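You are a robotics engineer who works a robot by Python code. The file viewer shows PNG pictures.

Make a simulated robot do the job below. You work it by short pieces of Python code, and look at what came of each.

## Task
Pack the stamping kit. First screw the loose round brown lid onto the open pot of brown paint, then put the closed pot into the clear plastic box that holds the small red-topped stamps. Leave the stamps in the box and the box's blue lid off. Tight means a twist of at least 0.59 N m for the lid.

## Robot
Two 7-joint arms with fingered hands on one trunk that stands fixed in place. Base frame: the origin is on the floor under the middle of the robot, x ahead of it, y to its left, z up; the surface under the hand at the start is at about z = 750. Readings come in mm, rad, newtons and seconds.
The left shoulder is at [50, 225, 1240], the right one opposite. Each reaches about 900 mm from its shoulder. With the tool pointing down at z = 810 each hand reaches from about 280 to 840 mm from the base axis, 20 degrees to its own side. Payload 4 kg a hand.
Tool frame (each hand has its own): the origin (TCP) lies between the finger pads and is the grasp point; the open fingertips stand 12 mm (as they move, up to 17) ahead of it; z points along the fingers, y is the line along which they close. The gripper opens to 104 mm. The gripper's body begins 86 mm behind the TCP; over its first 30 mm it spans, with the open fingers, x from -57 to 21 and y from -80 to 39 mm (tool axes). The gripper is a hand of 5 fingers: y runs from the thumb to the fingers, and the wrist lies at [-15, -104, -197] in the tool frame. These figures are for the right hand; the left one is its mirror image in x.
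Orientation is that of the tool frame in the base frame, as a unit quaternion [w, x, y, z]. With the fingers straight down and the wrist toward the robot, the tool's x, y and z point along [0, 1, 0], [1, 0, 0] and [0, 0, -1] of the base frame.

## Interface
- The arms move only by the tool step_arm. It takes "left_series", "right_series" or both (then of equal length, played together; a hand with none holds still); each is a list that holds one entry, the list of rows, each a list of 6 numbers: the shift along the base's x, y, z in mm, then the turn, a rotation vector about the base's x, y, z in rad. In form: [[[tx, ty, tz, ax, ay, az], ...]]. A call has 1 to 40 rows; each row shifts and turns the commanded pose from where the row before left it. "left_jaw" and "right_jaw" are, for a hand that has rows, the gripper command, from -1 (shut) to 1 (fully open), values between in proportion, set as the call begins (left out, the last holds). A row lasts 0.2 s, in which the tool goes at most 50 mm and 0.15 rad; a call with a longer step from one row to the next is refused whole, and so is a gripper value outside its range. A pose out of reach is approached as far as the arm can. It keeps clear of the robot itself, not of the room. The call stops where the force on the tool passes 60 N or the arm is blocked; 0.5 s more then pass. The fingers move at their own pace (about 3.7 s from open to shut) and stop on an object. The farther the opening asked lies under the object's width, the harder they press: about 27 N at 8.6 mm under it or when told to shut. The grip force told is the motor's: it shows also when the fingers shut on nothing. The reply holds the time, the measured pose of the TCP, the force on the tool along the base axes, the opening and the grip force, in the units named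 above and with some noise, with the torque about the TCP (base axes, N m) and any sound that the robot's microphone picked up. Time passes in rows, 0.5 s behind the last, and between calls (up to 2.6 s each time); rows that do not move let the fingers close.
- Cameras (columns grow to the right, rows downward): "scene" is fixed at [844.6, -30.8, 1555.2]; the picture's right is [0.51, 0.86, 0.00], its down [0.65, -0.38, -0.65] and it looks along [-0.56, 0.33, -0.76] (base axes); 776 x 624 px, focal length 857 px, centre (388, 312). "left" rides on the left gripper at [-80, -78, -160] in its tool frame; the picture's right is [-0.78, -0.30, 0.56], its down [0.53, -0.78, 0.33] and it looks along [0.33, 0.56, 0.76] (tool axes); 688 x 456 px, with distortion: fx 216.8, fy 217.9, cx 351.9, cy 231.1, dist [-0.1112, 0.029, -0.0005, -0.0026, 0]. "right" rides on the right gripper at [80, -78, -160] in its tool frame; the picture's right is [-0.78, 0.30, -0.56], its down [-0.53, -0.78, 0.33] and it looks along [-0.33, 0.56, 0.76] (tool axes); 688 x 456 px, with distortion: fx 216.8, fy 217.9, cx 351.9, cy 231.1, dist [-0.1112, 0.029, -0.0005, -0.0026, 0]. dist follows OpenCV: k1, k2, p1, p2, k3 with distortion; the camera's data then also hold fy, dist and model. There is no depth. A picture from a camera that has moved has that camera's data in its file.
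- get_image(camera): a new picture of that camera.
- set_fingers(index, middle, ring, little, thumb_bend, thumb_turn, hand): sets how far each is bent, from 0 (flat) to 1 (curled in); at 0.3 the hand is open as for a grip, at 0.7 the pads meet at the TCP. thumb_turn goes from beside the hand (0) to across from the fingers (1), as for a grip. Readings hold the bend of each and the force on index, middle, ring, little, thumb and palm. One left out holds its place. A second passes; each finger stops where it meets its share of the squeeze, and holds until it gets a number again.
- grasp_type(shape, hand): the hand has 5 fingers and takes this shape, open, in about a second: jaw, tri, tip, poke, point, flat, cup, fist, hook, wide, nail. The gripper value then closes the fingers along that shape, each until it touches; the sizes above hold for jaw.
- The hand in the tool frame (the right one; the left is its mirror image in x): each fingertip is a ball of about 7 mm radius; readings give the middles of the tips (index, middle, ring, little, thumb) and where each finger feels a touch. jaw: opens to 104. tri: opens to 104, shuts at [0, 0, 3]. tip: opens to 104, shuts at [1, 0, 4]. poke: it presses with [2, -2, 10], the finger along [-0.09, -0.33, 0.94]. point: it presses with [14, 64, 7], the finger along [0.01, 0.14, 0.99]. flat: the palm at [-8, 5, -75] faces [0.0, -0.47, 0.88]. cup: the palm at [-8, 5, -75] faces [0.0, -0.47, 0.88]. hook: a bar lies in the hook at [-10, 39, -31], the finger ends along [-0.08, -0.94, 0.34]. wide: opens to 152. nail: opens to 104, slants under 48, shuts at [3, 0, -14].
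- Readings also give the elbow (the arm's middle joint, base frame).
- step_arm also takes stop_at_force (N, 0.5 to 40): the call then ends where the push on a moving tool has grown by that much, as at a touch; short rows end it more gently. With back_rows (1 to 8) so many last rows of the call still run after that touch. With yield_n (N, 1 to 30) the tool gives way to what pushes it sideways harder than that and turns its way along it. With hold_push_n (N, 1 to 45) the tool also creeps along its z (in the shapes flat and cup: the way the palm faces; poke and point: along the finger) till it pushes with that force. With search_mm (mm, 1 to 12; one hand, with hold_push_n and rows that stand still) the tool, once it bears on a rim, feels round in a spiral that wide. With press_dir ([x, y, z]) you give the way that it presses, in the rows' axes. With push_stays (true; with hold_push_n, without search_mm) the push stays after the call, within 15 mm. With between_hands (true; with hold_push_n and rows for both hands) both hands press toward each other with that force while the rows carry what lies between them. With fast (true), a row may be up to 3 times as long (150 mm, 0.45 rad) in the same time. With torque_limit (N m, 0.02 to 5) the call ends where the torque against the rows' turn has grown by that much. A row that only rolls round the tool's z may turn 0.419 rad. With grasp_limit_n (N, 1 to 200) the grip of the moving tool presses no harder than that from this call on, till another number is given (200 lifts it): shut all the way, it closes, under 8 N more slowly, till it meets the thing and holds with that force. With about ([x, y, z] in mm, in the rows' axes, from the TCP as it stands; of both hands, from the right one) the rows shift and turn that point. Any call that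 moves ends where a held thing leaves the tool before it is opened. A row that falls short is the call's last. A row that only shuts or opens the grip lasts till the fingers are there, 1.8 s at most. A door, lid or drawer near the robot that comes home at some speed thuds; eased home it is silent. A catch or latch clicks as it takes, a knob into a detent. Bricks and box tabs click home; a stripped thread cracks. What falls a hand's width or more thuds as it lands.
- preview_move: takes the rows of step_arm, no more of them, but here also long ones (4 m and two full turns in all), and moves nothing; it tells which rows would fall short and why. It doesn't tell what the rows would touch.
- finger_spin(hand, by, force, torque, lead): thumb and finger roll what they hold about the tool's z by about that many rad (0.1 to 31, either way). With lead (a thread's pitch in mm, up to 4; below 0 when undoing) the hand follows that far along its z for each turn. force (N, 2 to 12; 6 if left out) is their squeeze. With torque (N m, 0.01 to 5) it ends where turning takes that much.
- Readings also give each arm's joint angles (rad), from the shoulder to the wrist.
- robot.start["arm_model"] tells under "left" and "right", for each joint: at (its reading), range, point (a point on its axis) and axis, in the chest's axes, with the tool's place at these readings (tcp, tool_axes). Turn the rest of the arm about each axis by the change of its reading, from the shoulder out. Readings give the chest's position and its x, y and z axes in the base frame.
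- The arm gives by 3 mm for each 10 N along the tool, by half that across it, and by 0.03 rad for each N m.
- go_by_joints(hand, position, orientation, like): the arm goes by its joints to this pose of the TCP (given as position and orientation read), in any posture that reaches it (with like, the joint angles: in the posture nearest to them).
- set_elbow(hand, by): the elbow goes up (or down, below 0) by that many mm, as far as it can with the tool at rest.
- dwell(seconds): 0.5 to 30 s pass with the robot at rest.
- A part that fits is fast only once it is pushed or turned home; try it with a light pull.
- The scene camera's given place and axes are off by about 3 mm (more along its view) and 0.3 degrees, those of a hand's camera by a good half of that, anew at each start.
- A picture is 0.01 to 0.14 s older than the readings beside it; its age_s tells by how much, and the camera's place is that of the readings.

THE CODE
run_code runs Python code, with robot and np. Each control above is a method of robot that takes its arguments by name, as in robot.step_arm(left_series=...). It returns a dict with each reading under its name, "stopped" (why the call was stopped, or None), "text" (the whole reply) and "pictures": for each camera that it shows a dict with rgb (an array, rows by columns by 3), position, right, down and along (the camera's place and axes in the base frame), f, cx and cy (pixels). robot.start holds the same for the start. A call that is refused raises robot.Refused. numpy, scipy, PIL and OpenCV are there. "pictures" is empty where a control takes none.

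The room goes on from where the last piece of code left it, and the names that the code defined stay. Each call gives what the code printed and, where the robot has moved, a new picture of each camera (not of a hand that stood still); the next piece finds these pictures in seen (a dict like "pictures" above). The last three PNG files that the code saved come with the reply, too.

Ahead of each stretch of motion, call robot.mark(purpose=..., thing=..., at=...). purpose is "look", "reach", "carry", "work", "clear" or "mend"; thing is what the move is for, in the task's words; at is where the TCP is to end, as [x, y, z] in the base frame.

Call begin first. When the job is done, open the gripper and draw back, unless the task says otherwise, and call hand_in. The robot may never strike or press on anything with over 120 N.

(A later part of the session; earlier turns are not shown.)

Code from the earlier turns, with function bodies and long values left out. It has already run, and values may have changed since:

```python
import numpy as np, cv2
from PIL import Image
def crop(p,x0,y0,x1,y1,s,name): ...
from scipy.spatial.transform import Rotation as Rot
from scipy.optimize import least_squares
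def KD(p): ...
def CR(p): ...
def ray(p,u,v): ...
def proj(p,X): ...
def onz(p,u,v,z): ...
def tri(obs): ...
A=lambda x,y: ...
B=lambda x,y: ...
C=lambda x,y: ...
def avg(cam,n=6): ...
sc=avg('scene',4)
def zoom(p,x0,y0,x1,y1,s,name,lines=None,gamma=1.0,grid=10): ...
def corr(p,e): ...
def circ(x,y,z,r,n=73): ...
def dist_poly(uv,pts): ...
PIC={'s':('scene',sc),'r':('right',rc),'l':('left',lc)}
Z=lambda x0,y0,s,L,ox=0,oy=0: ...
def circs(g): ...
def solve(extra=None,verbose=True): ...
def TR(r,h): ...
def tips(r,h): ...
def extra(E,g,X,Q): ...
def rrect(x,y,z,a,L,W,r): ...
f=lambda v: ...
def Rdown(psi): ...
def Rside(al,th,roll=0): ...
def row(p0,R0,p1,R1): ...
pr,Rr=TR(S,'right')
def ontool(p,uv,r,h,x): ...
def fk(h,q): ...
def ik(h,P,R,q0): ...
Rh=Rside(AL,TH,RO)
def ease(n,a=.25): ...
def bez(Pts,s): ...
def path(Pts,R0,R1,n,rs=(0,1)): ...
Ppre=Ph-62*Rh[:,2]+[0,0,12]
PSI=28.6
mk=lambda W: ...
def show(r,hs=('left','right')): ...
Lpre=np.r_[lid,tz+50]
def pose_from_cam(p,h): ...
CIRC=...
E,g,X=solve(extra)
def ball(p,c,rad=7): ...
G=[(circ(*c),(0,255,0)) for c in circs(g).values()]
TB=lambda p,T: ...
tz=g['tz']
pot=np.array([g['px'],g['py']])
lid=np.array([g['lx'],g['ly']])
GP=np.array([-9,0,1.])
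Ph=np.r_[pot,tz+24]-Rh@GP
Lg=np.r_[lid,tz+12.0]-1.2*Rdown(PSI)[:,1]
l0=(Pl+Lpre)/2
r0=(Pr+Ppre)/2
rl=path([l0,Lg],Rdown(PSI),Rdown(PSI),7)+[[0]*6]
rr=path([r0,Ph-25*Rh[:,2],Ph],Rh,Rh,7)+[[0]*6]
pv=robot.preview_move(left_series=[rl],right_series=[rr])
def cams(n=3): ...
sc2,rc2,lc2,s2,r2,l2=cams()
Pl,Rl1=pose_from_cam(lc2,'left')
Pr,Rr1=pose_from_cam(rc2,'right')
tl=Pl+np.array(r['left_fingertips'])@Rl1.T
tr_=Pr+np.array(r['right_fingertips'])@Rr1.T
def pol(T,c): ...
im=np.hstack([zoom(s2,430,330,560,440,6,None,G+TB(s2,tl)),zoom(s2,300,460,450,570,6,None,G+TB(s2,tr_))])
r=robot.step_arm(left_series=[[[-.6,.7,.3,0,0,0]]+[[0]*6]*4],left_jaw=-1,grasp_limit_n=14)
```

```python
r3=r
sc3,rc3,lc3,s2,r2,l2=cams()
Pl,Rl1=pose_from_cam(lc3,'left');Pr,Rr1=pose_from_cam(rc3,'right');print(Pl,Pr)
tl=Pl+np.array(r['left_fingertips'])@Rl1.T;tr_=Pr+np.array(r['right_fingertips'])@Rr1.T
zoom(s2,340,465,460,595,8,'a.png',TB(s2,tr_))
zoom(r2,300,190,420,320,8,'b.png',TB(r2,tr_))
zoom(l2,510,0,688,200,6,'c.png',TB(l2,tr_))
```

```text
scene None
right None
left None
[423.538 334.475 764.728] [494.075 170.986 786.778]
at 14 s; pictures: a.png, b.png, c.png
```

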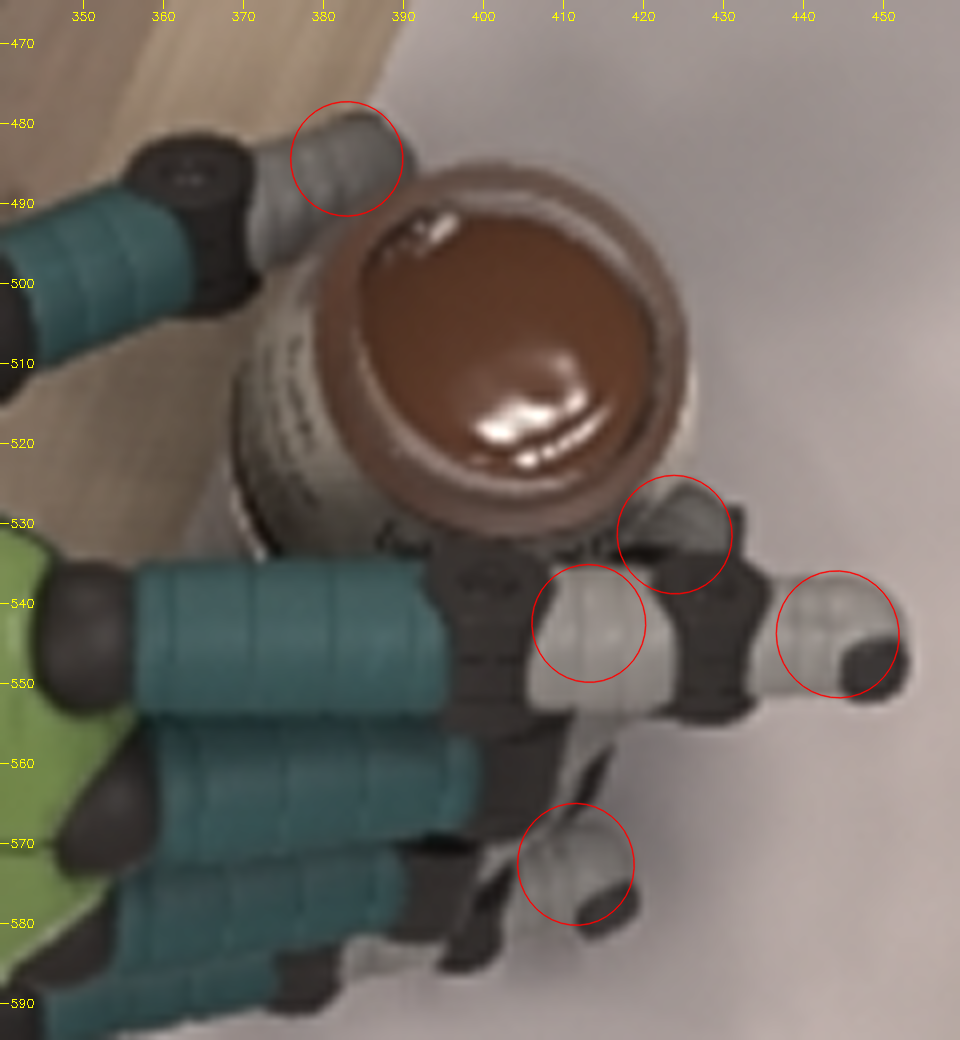

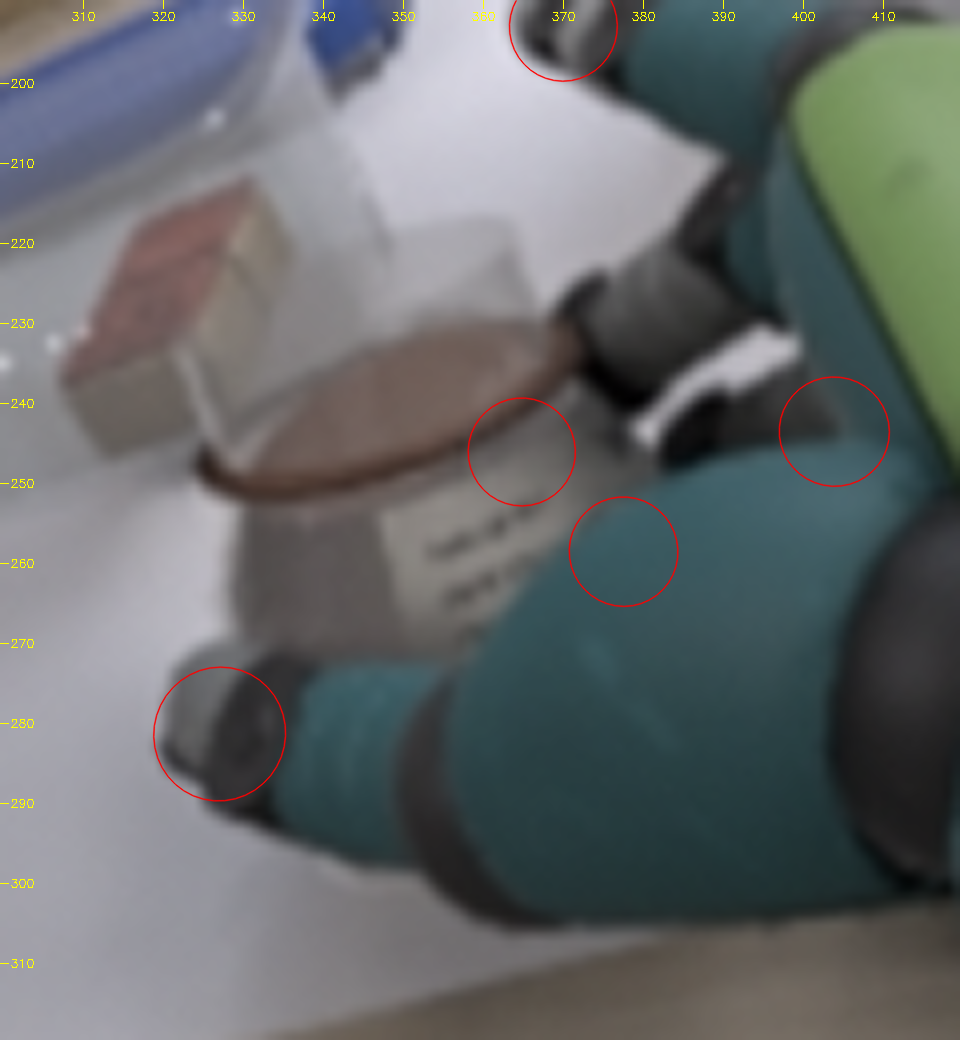

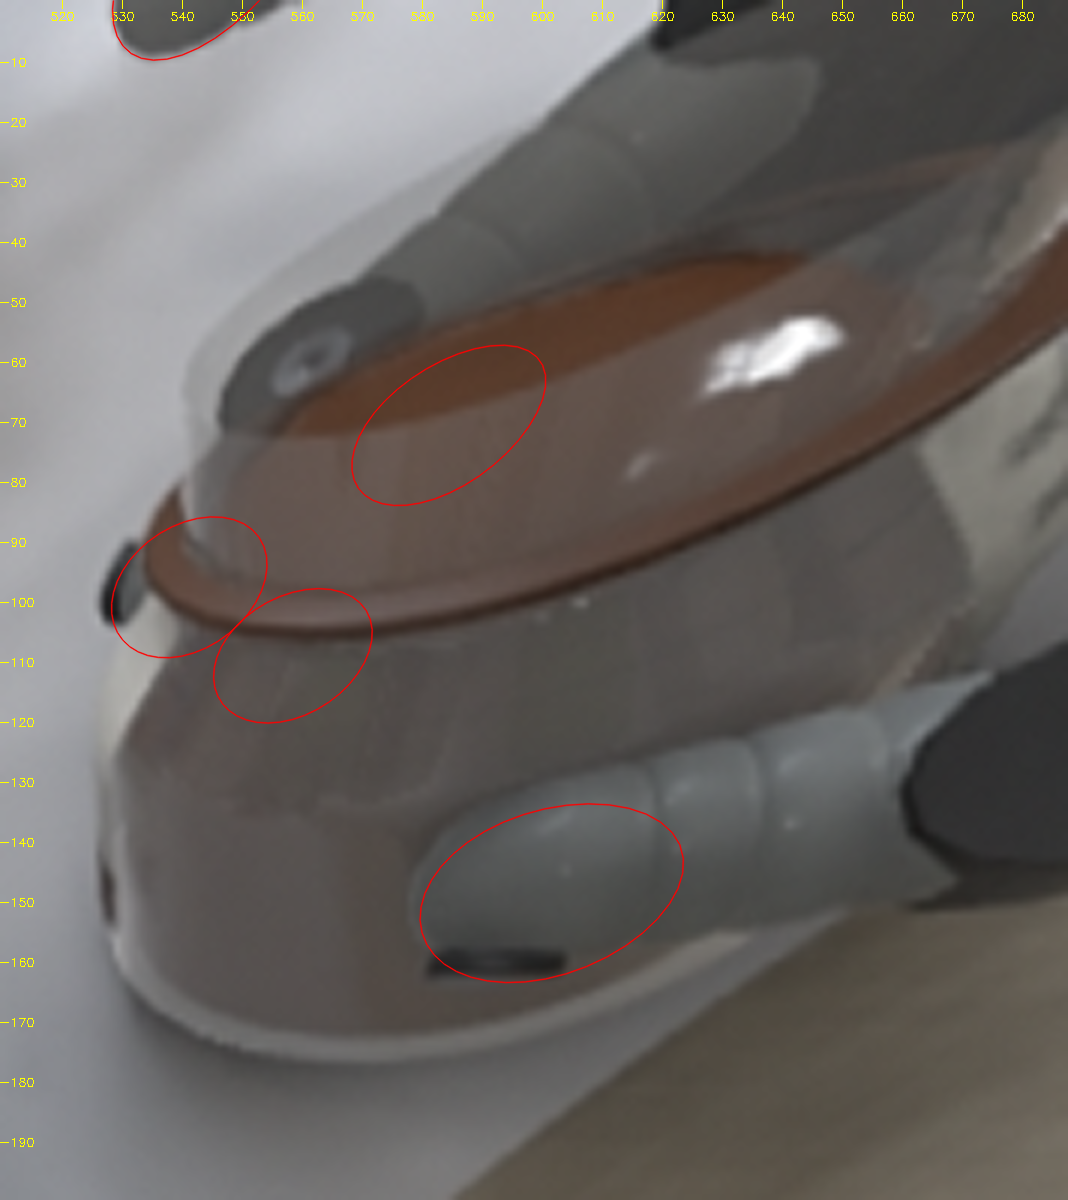

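```python
def circ3(b,tx,ty,h,rad,n=73):
    R=Rot.from_rotvec([-ty,tx,0]).as_matrix();return np.array(b)+circ(0,0,h,rad,n)@R.T
HP,HR=g['paintz']-tz,g['rimz']-tz
PC=dict(paint=(HP,g['paintr']),rim=(HR,g['rimr']),bot=(1,g['botr']))
def fitpot(obs,v0=None):
    f=lambda v:np.concatenate([dist_poly(proj(p,circ3(v[:3],v[3],v[4],*PC[n])),pts)*w for n,p,pts,w in obs])
    s=least_squares(f,v0 if v0 is not None else [*pot,tz,0,0],x_scale=[1,1,1,.02,.02]);v=s.x
    print(v,'tilt',np.degrees(np.hypot(v[3],v[4])).round(1),'toward',np.degrees(np.arctan2(v[4],v[3])).round(),s.fun.round(1));return v
obs=[('paint',s2,Z(340,465,8,[(490,161),(400,183),(335,245),(313,330),(340,440),(420,520),(520,540),(610,510),(675,430),(689,340),(660,245),(590,185)]),1),
('paint',r2,Z(300,190,8,[(194,462),(215,495),(290,503),(400,474),(510,420),(580,360),(520,318),(420,335),(300,395)]),1),
('paint',l2,Z(510,0,6,[(143,555),(175,615),(320,640),(560,600),(800,503),(1000,385),(170,492)]),.4),
('rim',l2,Z(510,0,6,[(181,380),(215,425),(330,437),(560,380),(800,275),(230,300),(400,195)]),.4),
('bot',l2,Z(510,0,6,[(125,990),(220,1048),(370,1063),(550,1028),(700,965)]),.4)]
pv=fitpot(obs,[503,172,757,.15,.1])
GPOT=lambda v:[(circ3(v[:3],v[3],v[4],*c),(0,255,0)) for c in PC.values()]
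print('lowest',circ3(pv[:3],pv[3],pv[4],0,25)[:,2].min()-tz)
Rp=Rot.from_rotvec([-pv[4],pv[3],0]).as_matrix()
T=(tr_-pv[:3])@Rp;print([(np.hypot(*t[:2]).round(1),np.degrees(np.arctan2(t[1],t[0])).round(),t[2].round(1)) for t in T])
im=np.hstack([zoom(s2,340,465,460,595,6,None,GPOT(pv)),zoom(r2,300,190,420,320,6,None,GPOT(pv))]);Image.fromarray(im).save('a.png')
```

```text
[503.873 172.08  757.334   0.227   0.044] tilt 13.3 toward 11.0 [-0.2 -0.2 -0.1 -0.5 -0.1  0.7  0.6  0.5  0.3  0.3  0.9  0.3  0.8 -1.1 -0.5 -0.7 -0.9 -0.1  0.7  0.6 -0.9 -0.8  0.3  0.5  1.   1.2  1.2 -0.7 -0.5 -0.4 -0.
  0.2  0.5 -0.1 -0.8  0.4  0.4  0.2  0.   0.5]
lowest -1.8367396026982306
[(np.float64(53.2), np.float64(11.0), np.float64(77.3)), (np.float64(29.7), np.float64(28.0), np.float64(28.7)), (np.float64(28.9), np.float64(6.0), np.float64(13.8)), (np.float64(55.7), np.float64(-15.0), np.float64(19.4)), (np.float64(33.5), np.float64(178.0), np.float64(26.9))]
at 14 s; pictures: a.png
```

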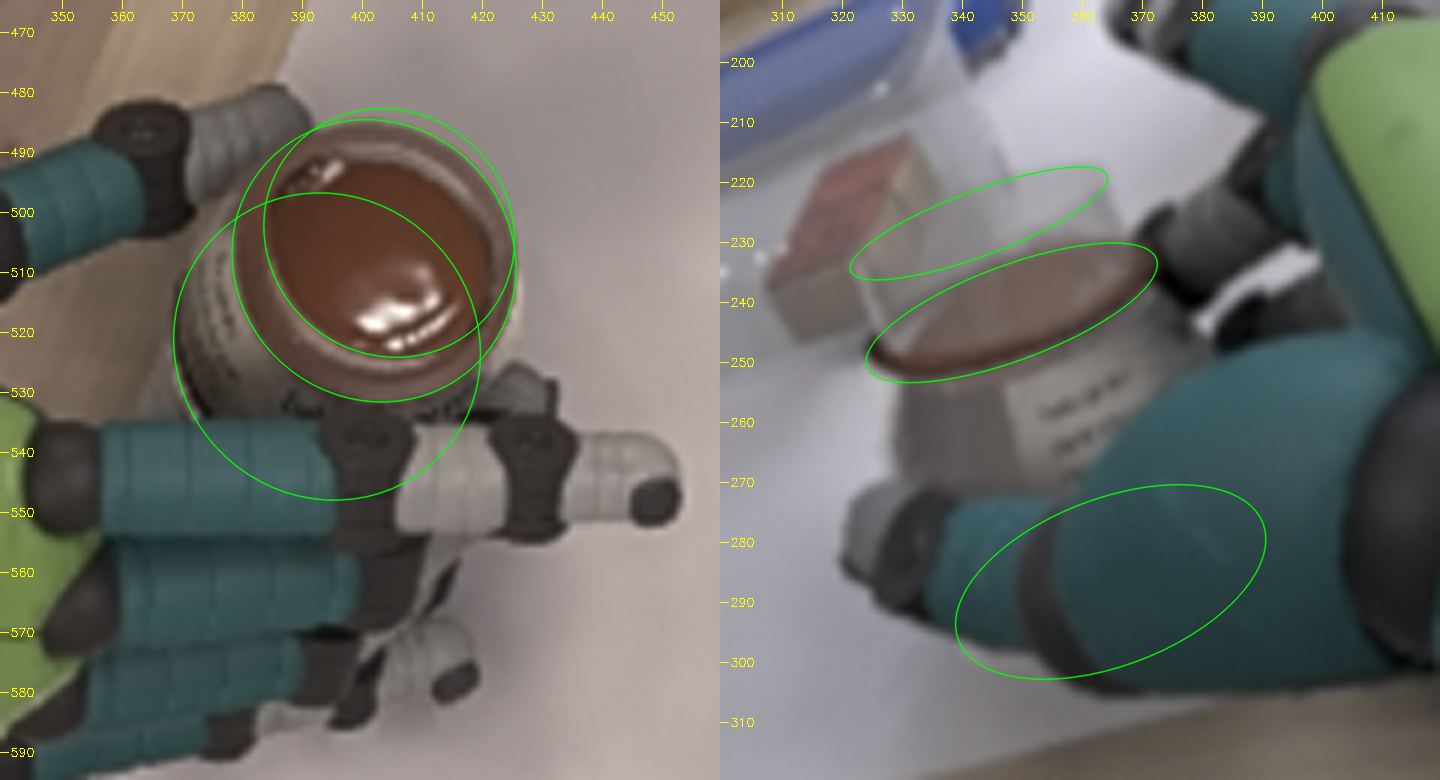

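```python
print(tz,[onz(s2,*uv,tz) for uv in [(289,624),(330,542)]])
EP=onz(s2,330,542,tz)[:2]
Rc=Rp.T;b0=pv[:3];b1=np.r_[b0[:2],tz]
Ph2=b1+Rc@(Pr-b0);Rh2=Rc@Rr1;print(Ph2,Rh2.T@[0,0,1])
d=np.array([0,-.88,-.47]);nn=np.array([0,-.47,.88])
pts={f'u{s}_{k}':np.array([-57,17,-71])+s*d+k*nn for s in (0,25,50,75) for k in (0,10)}
pts.update(flange=(-15,-50,-125),wrist=(-15,-104,-197),little=(-44.8,52.8,-17.4))
for n,p in pts.items():
    w0=Pr+Rr1@np.array(p,float);w=Ph2+Rh2@np.array(p,float);print(n,np.round(p),'h now',round(w0[2]-tz,1),'h after',round(w[2]-tz,1),'in from edge',round((w[:2]-EP)@[.782,.623]))
U=np.array([pts[f'u{s}_0'] for s in (0,25,50,75)]);U2=np.array([pts[f'u{s}_10'] for s in (0,25,50,75)])
zoom(s2,190,470,460,624,5,'a.png',[(Pr+U@Rr1.T,(255,0,0)),(Pr+U2@Rr1.T,(0,0,255))],grid=20)
zoom(corr(sc,E['scene']),0,280,330,624,3,'b.png',[(pr+U@Rr.T,(255,0,0)),(pr+U2@Rr.T,(0,0,255))],grid=20)
M=np.array([-1,1,1])
zoom(r2,100,200,300,340,7,'c.png',[(Pl+(U*M)@Rl1.T,(255,0,0)),(Pl+(U2*M)@Rl1.T,(0,0,255))],gamma=.7)
```

```text
753.4397668085943 [array([542.552,  35.711, 753.44 ]), array([488.937, 106.876, 753.44 ])]
[487.705 169.749 779.847] [ 0.826  0.462 -0.322]
u0_0 [-57.  17. -71.] h now 8.8 h after 10.0 in from edge 33
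u0_10 [-57.  12. -62.] h now 4.8 h after 5.0 in from edge 33
u25_0 [-57.  -5. -83.] h now 7.2 h after 3.7 in from edge 9
u25_10 [-57. -10. -74.] h now 3.2 h after -1.3 in from edge 9
u50_0 [-57. -27. -94.] h now 5.7 h after -2.7 in from edge -15
u50_10 [-57. -32. -86.] h now 1.6 h after -7.7 in from edge -15
u75_0 [ -57.  -49. -106.] h now 4.1 h after -9.1 in from edge -39
u75_10 [-57. -54. -97.] h now 0.0 h after -14.1 in from edge -39
flange [ -15  -50 -125] h now 48.2 h after 31.2 in from edge -61
wrist [ -15 -104 -197] h now 58.5 h after 29.4 in from edge -141
little [-45.  53. -17.] h now 11.3 h after 19.4 in from edge 85
at 14 s; pictures: a.png, b.png, c.png
```

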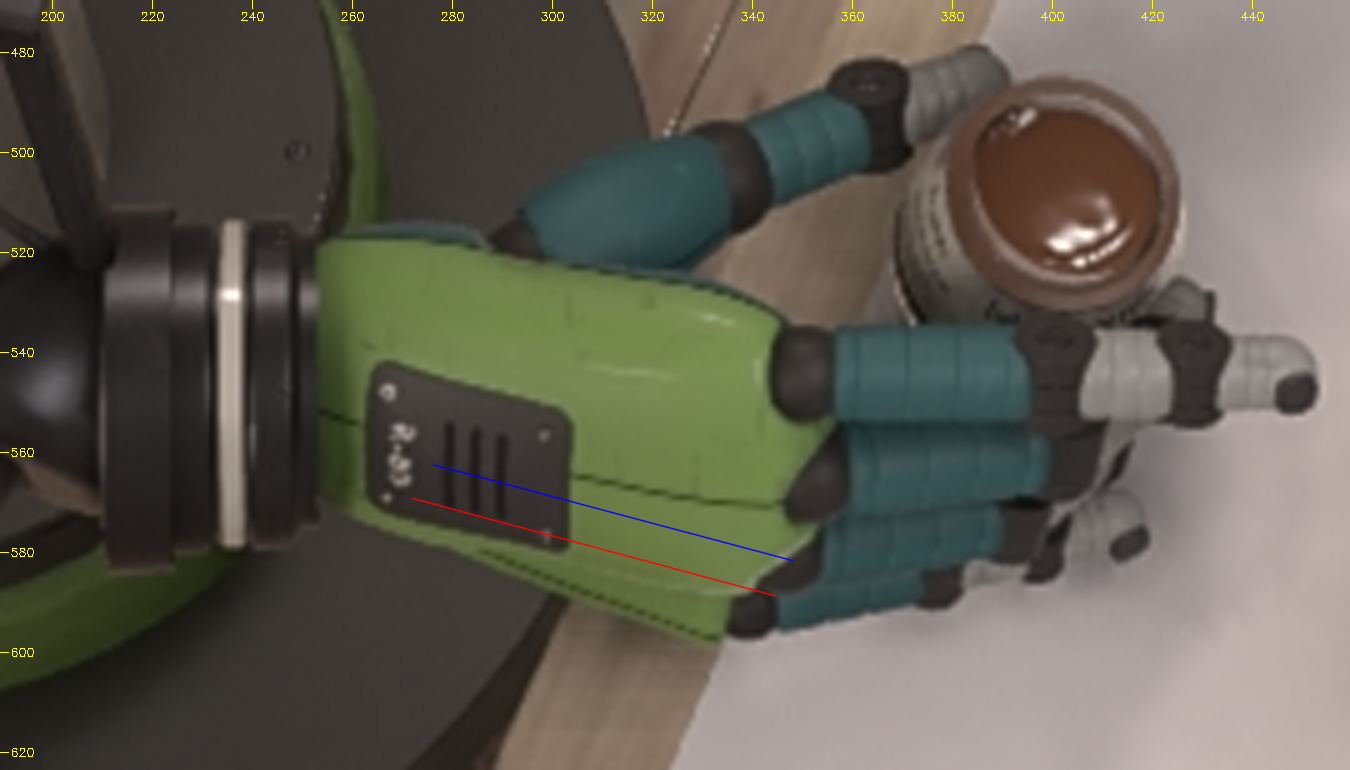

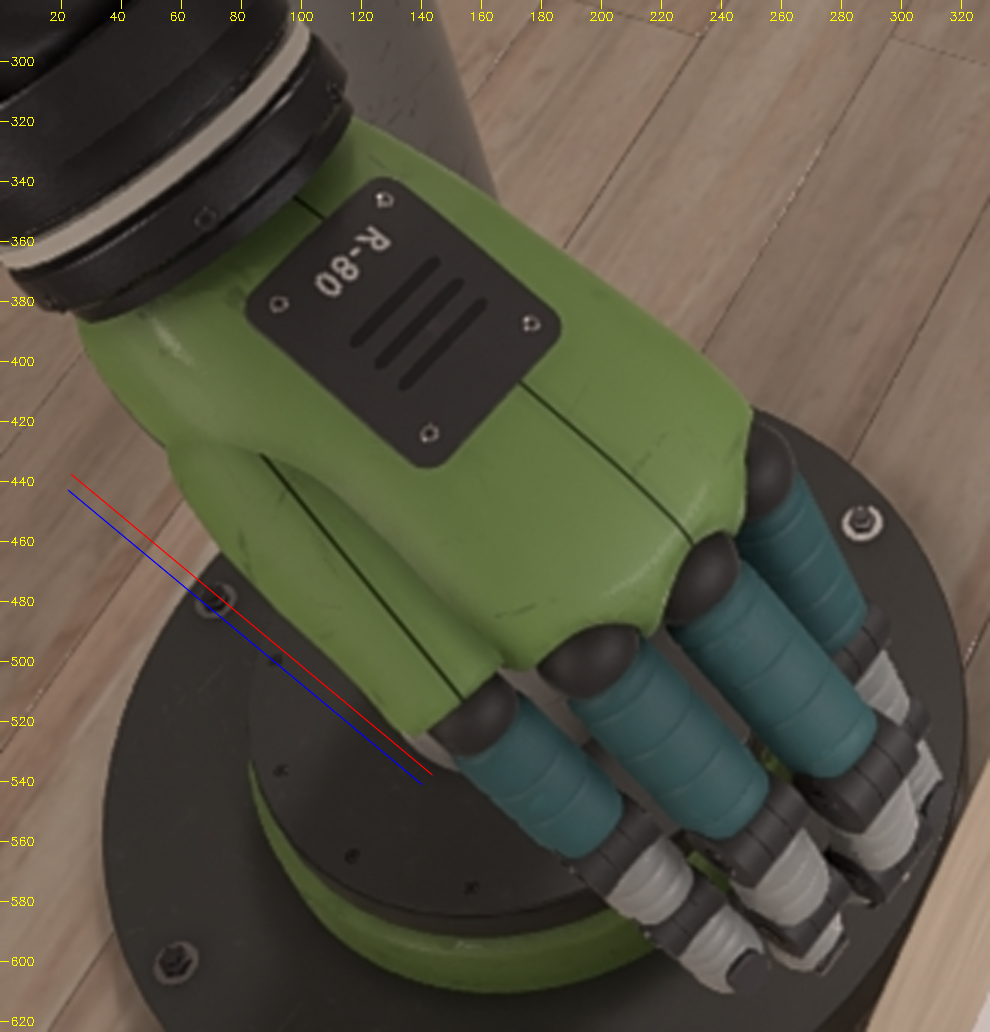

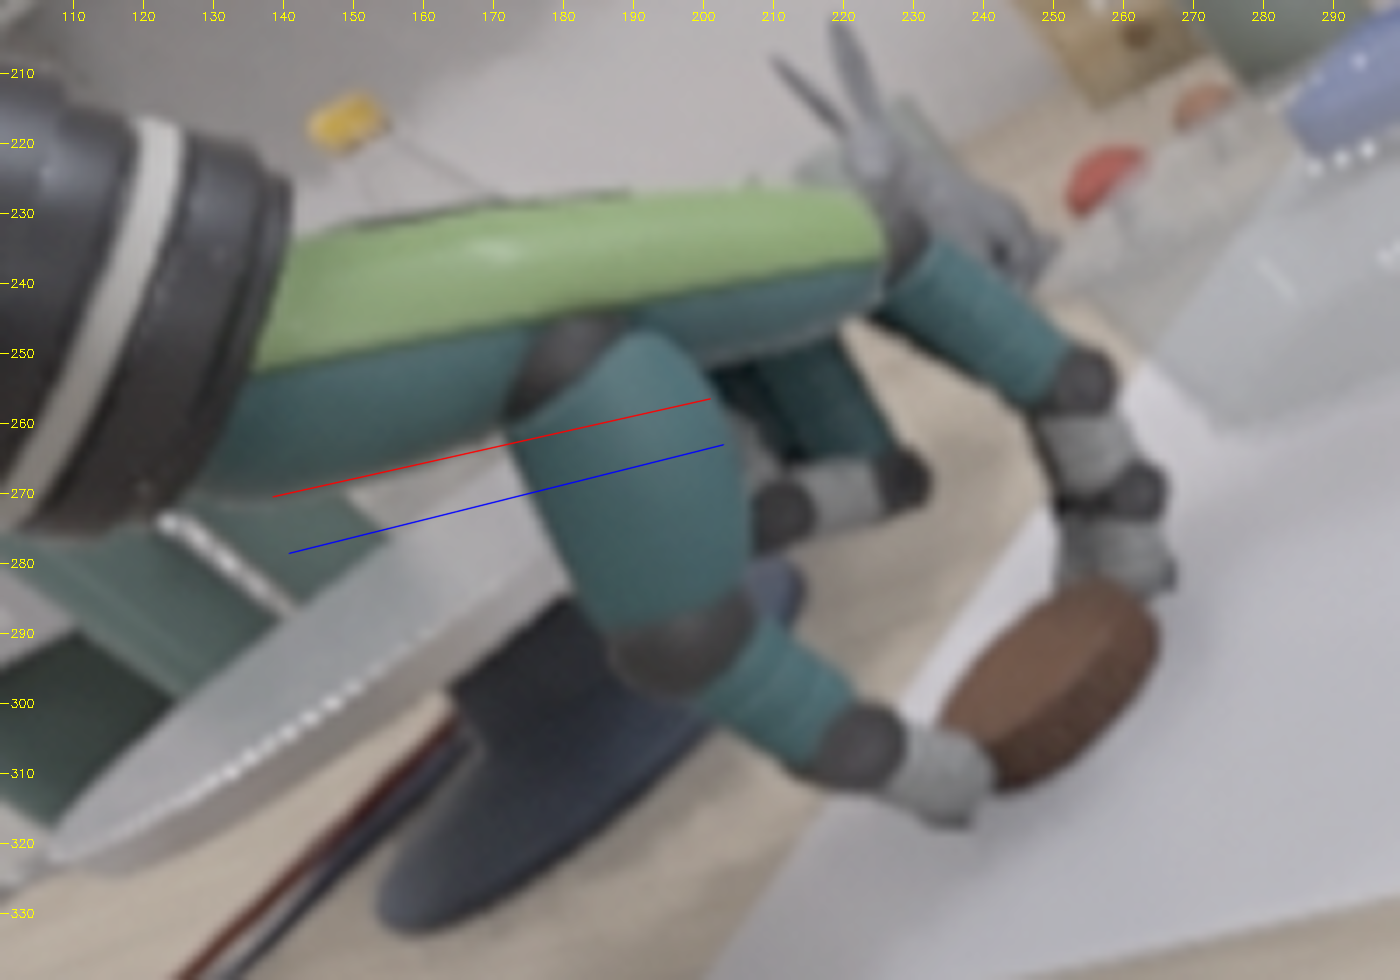

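```python
Ph2[2]-=0.3
rr=path([Pr,Ph2],Rr1,Rh2,6)+[[0]*6]*2
pvw=robot.preview_move(right_series=[rr]);print(pvw['text'])
if 'every row is in reach' in pvw['text']:
    robot.mark(purpose='mend',thing='pot of brown paint',at=Ph2.tolist())
    r=robot.step_arm(right_series=[rr],stop_at_force=12);show(r,['right'])
    if not r['stopped']:
        r=robot.set_fingers(index=0.0,hand='right');show(r,['right'])
for n,uv,x in [('imcp',(227,233),-11),('pip',(254,254),-12),('dip',(262,269.5),-12),('cmc',(180,251),-10),('tmcp',(197,291),-5),('tIP',(222,306),-4)]:
    print(n,ontool(r2,uv,r3,'left',x))
```

```text
every row is in reach
right fingertips at the last pose, as now bent (base frame): [[558.0, 181.0, 829.0], [532.0, 185.0, 781.0], [534.0, 175.0, 765.0], [559.0, 158.0, 771.0], [473.0, 173.0, 779.0]]
stopped None
t: 18.4
right_position: [489.3, 170.4, 777.6]
right_orientation: [-0.327, 0.365, 0.725, 0.484]
right_contact_force: [-0.5, -0.7, 0.4]
right_mean force: [-0.45, -0.26, 0.61]
right_wrist_torque: [0.0, -0.03, -0.01]
right_width: 83.1
right_gripper_force: 20.4
right_shape: fingers
right_bend: [0.1, 0.41, 0.47, 0.34, 0.76, 0.97]
right_finger forces: [0.0, 11.0, 9.1, 0.1, 20.3, 0.0]
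right_fingertips: [[9.1, 84.7, -13.3], [-16.7, 41.3, 9.3], [-32.9, 35.4, 3.6], [-44.8, 52.8, -17.4], [8.1, -11.8, 4.9]]
right_touch: [-, [-13.4, 38.1, 7.9], [-31.1, 30.8, 4.5], -, [6.4, -7.8, 3.6]]
right_joint angles: [0.298, -0.047, -0.581, 0.942, 2.182, -0.712, -1.182]
right_elbow: [169.1, -197.3, 909.8]
right joints allow a turn about the tool's z of: [0.349, -0.524]
stopped None
t: 19.3
right_position: [489.9, 169.4, 781.5]
right_orientation: [-0.329, 0.365, 0.724, 0.484]
right_contact_force: [-0.4, 0.7, 5.5]
right_mean force: [0.19, 0.96, 4.83]
right_wrist_torque: [0.01, 0.11, -0.03]
right_width: 101.8
right_gripper_force: 12.8
right_shape: fingers
right_bend: [0.03, 0.45, 0.5, 0.34, 0.42, 1.0]
right_finger forces: [0.0, 6.2, 6.2, 0.0, 13.0, 0.0]
right_fingertips: [[12.0, 91.8, -18.6], [-13.8, 36.7, 9.7], [-32.0, 31.6, 4.0], [-44.8, 52.8, -17.4], [0.3, -21.8, 4.9]]
right_touch: [-, [-12.9, 33.1, 6.8], [-30.2, 28.3, 3.0], -, [-1.5, -17.0, 4.3]]
right_joint angles: [0.3, -0.047, -0.585, 0.949, 2.18, -0.709, -1.169]
right_elbow: [167.4, -196.8, 913.0]
imcp [-11.   31.8 -83.7]
pip [-12.   42.5 -37.2]
dip [-12.   35.8 -12.6]
cmc [ -10.   -27.1 -101.7]
tmcp [ -5.  -42.9 -55.9]
tIP [ -4.  -35.7 -20.8]
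at 19 s; pictures: scene, right
```

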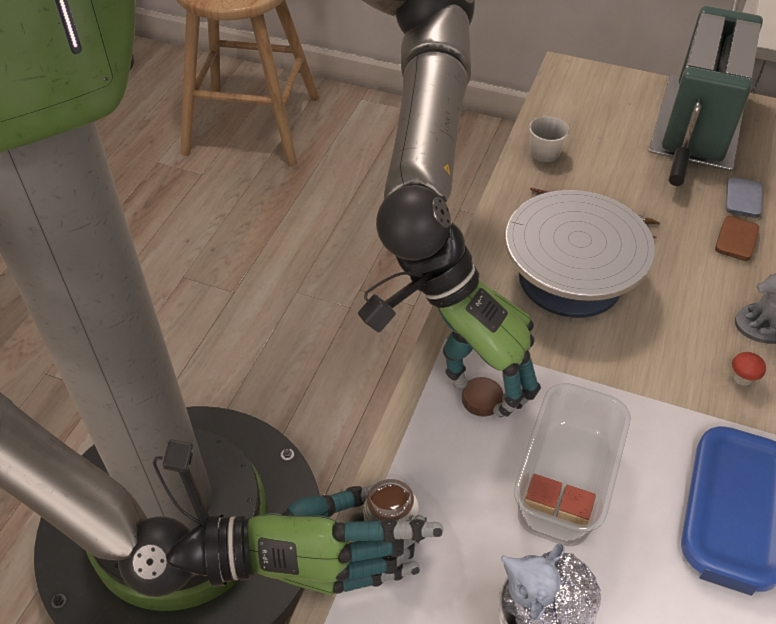

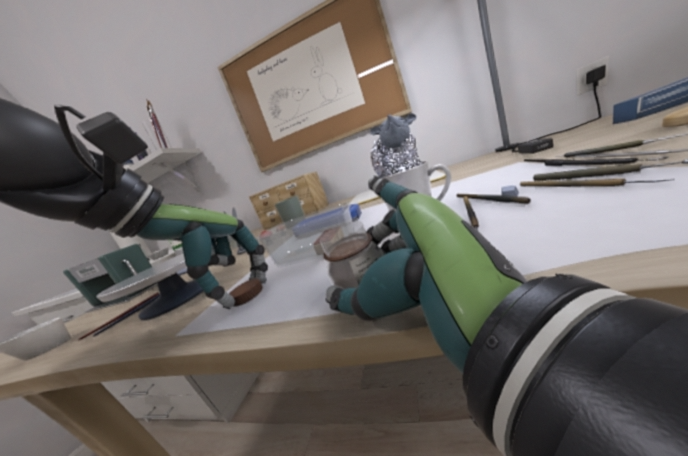

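```python
r4=r
sc4,rc4,lc4,s2,r2,l2=cams()
Pl,Rl1=pose_from_cam(lc4,'left');Pr,Rr1=pose_from_cam(rc4,'right');print(Pl,Pr)
tl=Pl+np.array(r['left_fingertips'])@Rl1.T;tr_=Pr+np.array(r['right_fingertips'])@Rr1.T
print(tr_)
zoom(s2,330,465,450,595,8,'a.png',TB(s2,tr_))
zoom(r2,300,190,420,320,8,'b.png',TB(r2,tr_))
zoom(l2,510,0,688,220,6,'c.png',TB(l2,tr_))
```

```text
scene None
right None
left None
[423.263 334.372 764.998] [488.707 169.946 781.584]
[[562.507 179.191 839.767]
 [525.771 185.816 784.008]
 [531.555 175.241 768.373]
 [558.717 157.974 774.314]
 [469.493 168.875 770.225]]
at 23 s; pictures: a.png, b.png, c.png
```

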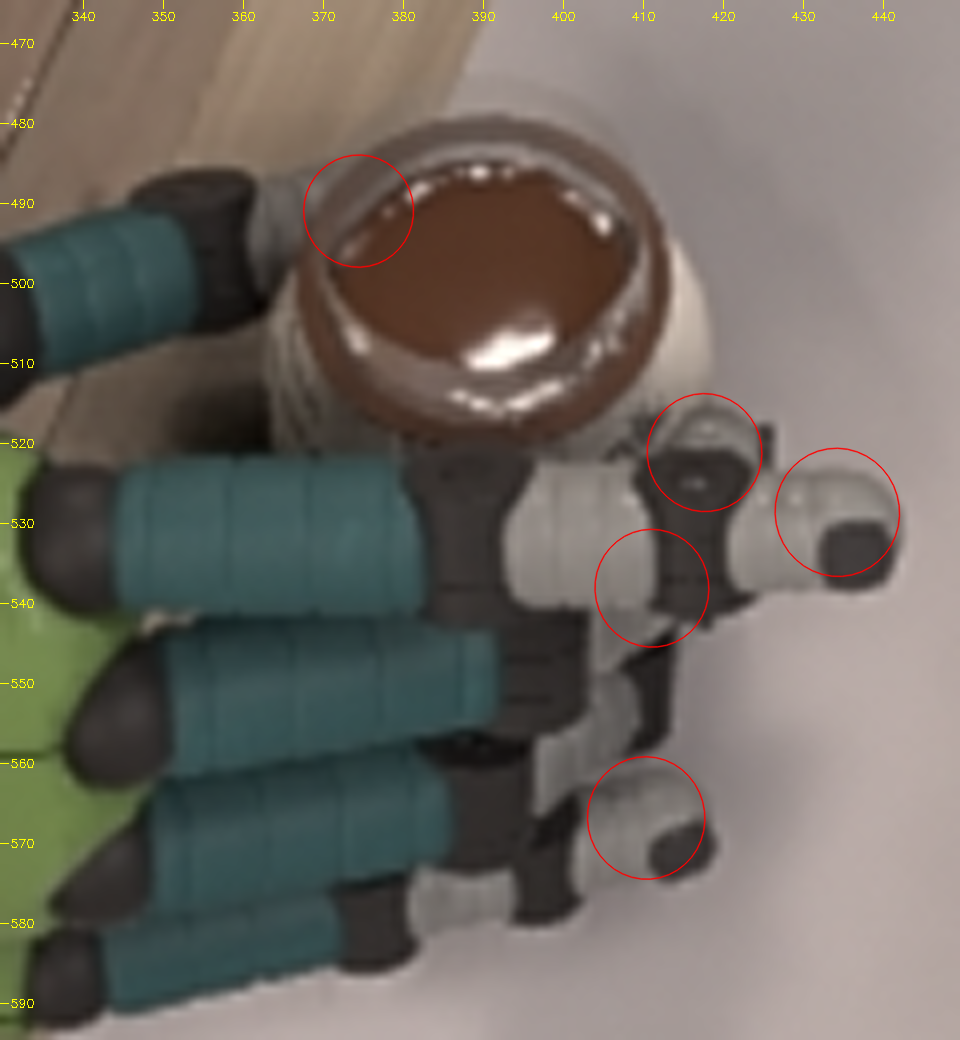

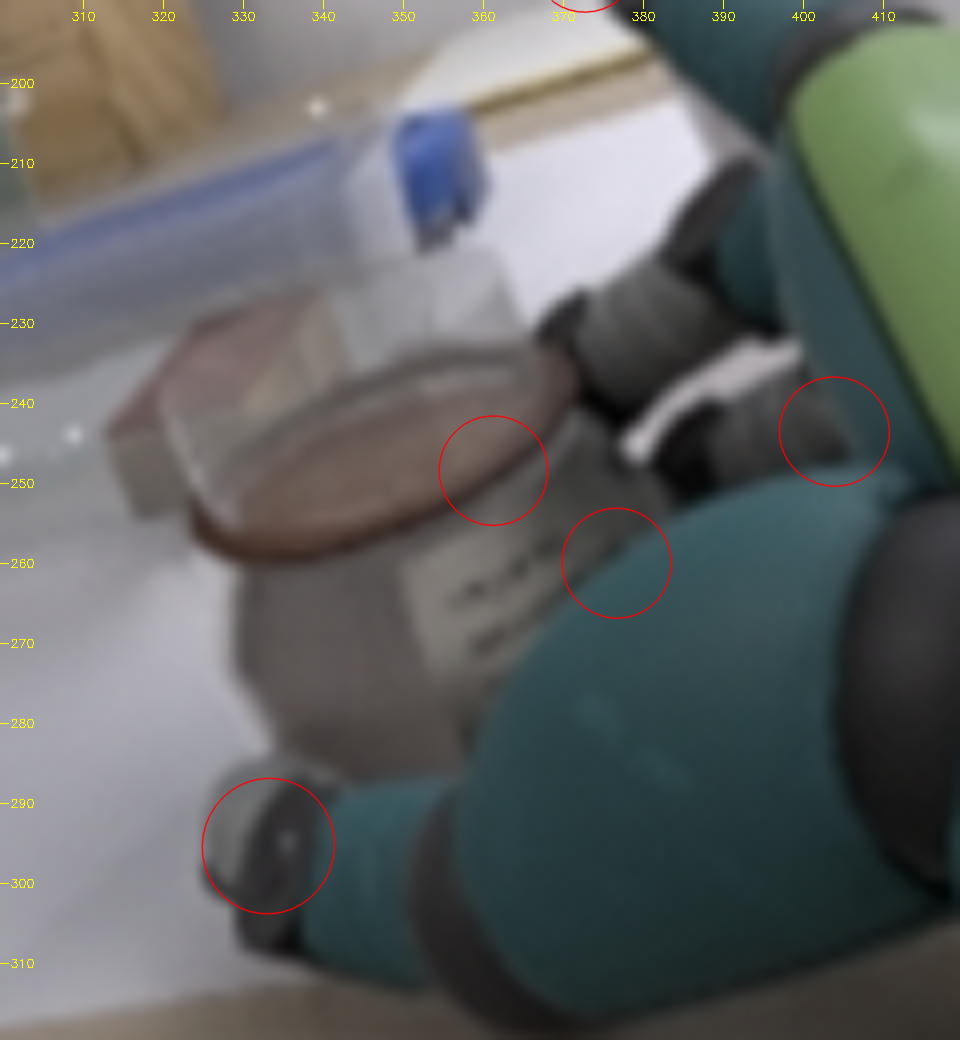

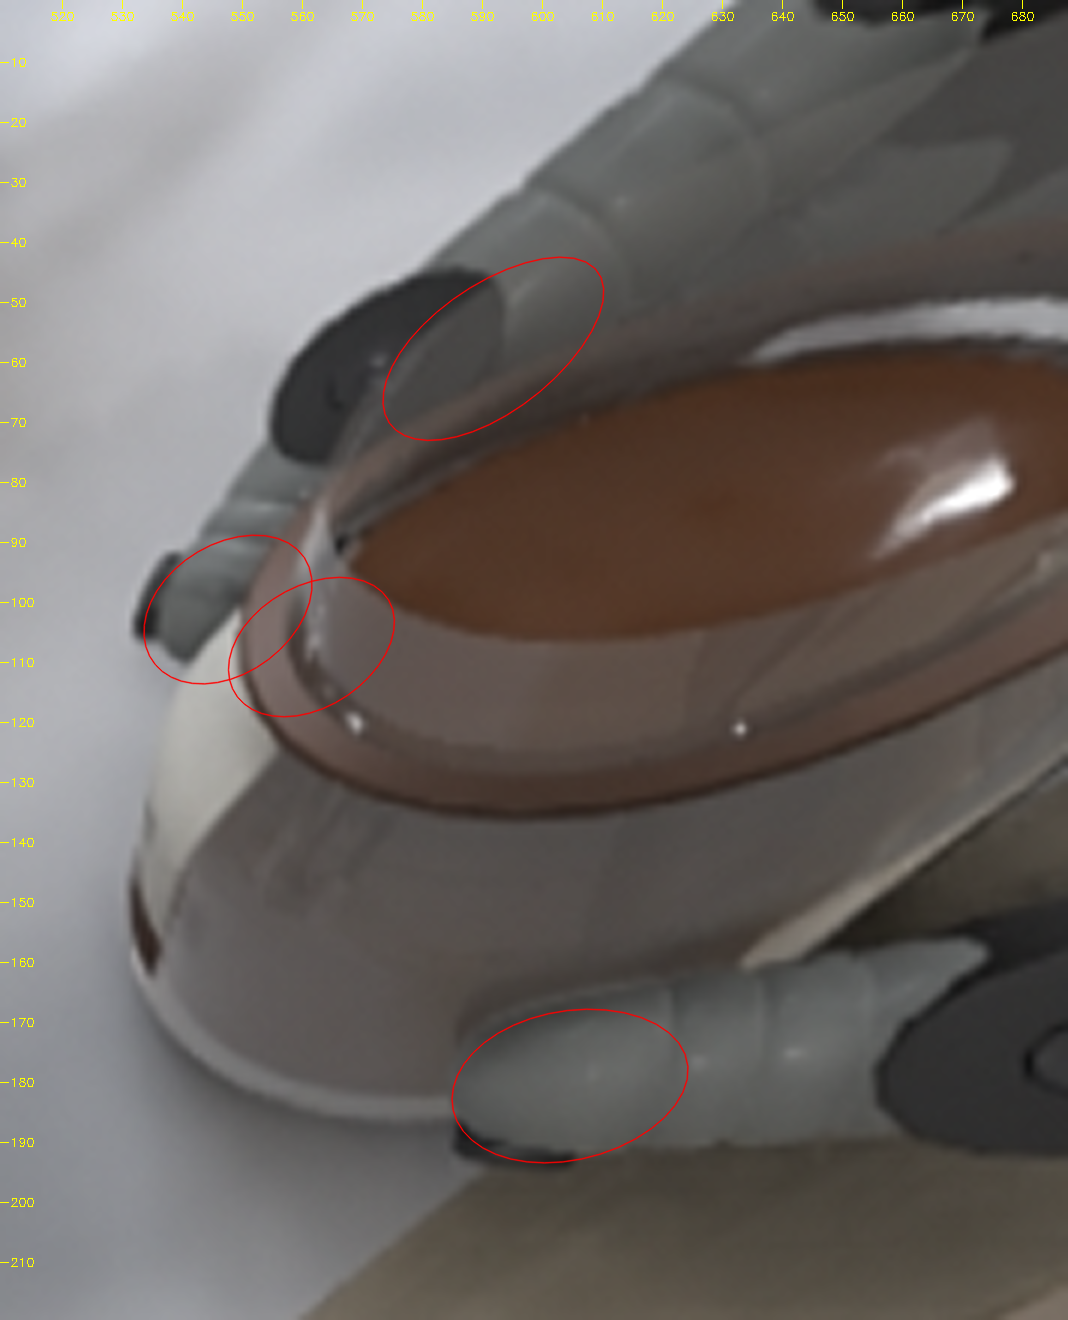

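```python
obs=[('paint',s2,Z(330,465,8,[(490,114),(400,133),(330,190),(296,285),(320,370),(390,432),(590,425),(650,360),(672,280),(650,195),(580,135)]),1),
('paint',r2,Z(300,190,8,[(189,520),(215,555),(290,564),(400,533),(510,466),(580,385),(520,346),(420,355),(300,405)]),1),
('paint',l2,Z(510,0,6,[(240,640),(275,735),(380,800),(520,822),(760,782),(1000,685),(275,550),(400,440)]),.4),
('rim',l2,Z(510,0,6,[(350,578),(430,625),(560,642),(760,616),(950,555)]),.4),
('bot',l2,Z(510,0,6,[(145,1005),(200,1072),(290,1113),(400,1124)]),.4)]
pv=fitpot(obs)
pot=circ3(pv[:3],pv[3],pv[4],HR,0)[0,:2];print('rim centre',circ3(pv[:3],pv[3],pv[4],HR,0)[0])
J={}
for n,uv,x in [('imcp',(341,531),12),('ipip',(388,530.5),12),('idip',(416,530),12),('mpip',(396,548),-11),('mmcp',(347,552),-9),('tIP',(356,495),2),('tmcp',(327,503),5)]:
    t=ontool(s2,uv,r4,'right',x);w=Pr+Rr1@t;J[n]=w;print(n,t,pol([w],pot))
print(pol(tr_,pot))
```

```text
[502.997 170.485 753.194  -0.057  -0.028] tilt 3.7 toward -154.0 [ 0.1  0.  -0.3 -0.5 -0.4 -0.1  0.7  0.2  0.1  0.5  0.2 -0.5 -0.6  0.2  0.1 -0.6  0.4  0.   0.5  0.3 -0.9 -0.3  0.2  0.5  0.6  0.5 -1.  -0.8 -0.1  0.  -0.
  0.1  0.  -0.3  0.1  0.2  0.2]
rim centre [499.4   168.704 816.055]
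imcp [ 12.   29.3 -76.9] [(63.2, -74.2, 75.9)]
ipip [ 12.   61.  -47.4] [(47.4, -31.4, 81.2)]
idip [ 12.   79.5 -29.9] [(54.2, -3.6, 84.2)]
mpip [-11.   59.1 -38.3] [(54.2, -23.5, 58.4)]
mmcp [ -9.   33.  -75.2] [(70.0, -63.7, 59.7)]
tIP [  2.  -28.7 -13.5] [(39.1, -151.6, 20.8)]
tmcp [  5.  -33.3 -46.5] [(61.7, -125.5, 31.6)]
[(64.0, 9.4, 86.3), (31.4, 33.0, 30.6), (32.8, 11.5, 14.9), (60.3, -10.3, 20.9), (29.9, 179.7, 16.8)]
at 23 s; pictures: none, as the robot has not moved
```

```python
obs0=[(n.replace('potbot','bot'),corr(PIC[k][1],E[PIC[k][0]]),pts,.4 if k=='l1' else 1) for n,k,pts in CIRC if n in('paint','rim','potbot') and k in('s','l1','r1')]
fitpot(obs0)
zoom(s2,430,320,560,430,8,'a.png',TB(s2,tl),gamma=.8)
zoom(r2,160,195,290,320,8,'b.png',TB(r2,tl),gamma=.7)
zoom(l2,270,175,400,340,7,'c.png',TB(l2,tl),gamma=.6)
```

```text
[497.813 168.5   753.449  -0.01   -0.007] tilt 0.7 toward -147.0 [-0.  -0.1 -0.3 -0.1 -0.  -0.2 -0.  -0.  -0.  -0.1  0.   0.   1.3  0.1 -0.7 -0.6  0.5  0.2 -0.   0.1 -0.1 -0.3  0.1 -0.1 -0.2 -0.2 -0.1  0.1  0.1  0.1  0.
 -0.  -0.3 -0.2  0.2  0.3 -0.2 -0.2  0.   0.1  0.1 -0.1 -0.1 -0.   0.2 -0.1 -0.3 -0.2 -0.1 -0.  -0.   0.1  0.1 -0.   0.1  0.   0.3  0.5  0.5  0.4 -0.3  0.1
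  0.4  0.6  0.3  0.2]
at 23 s; pictures: a.png, b.png, c.png
```

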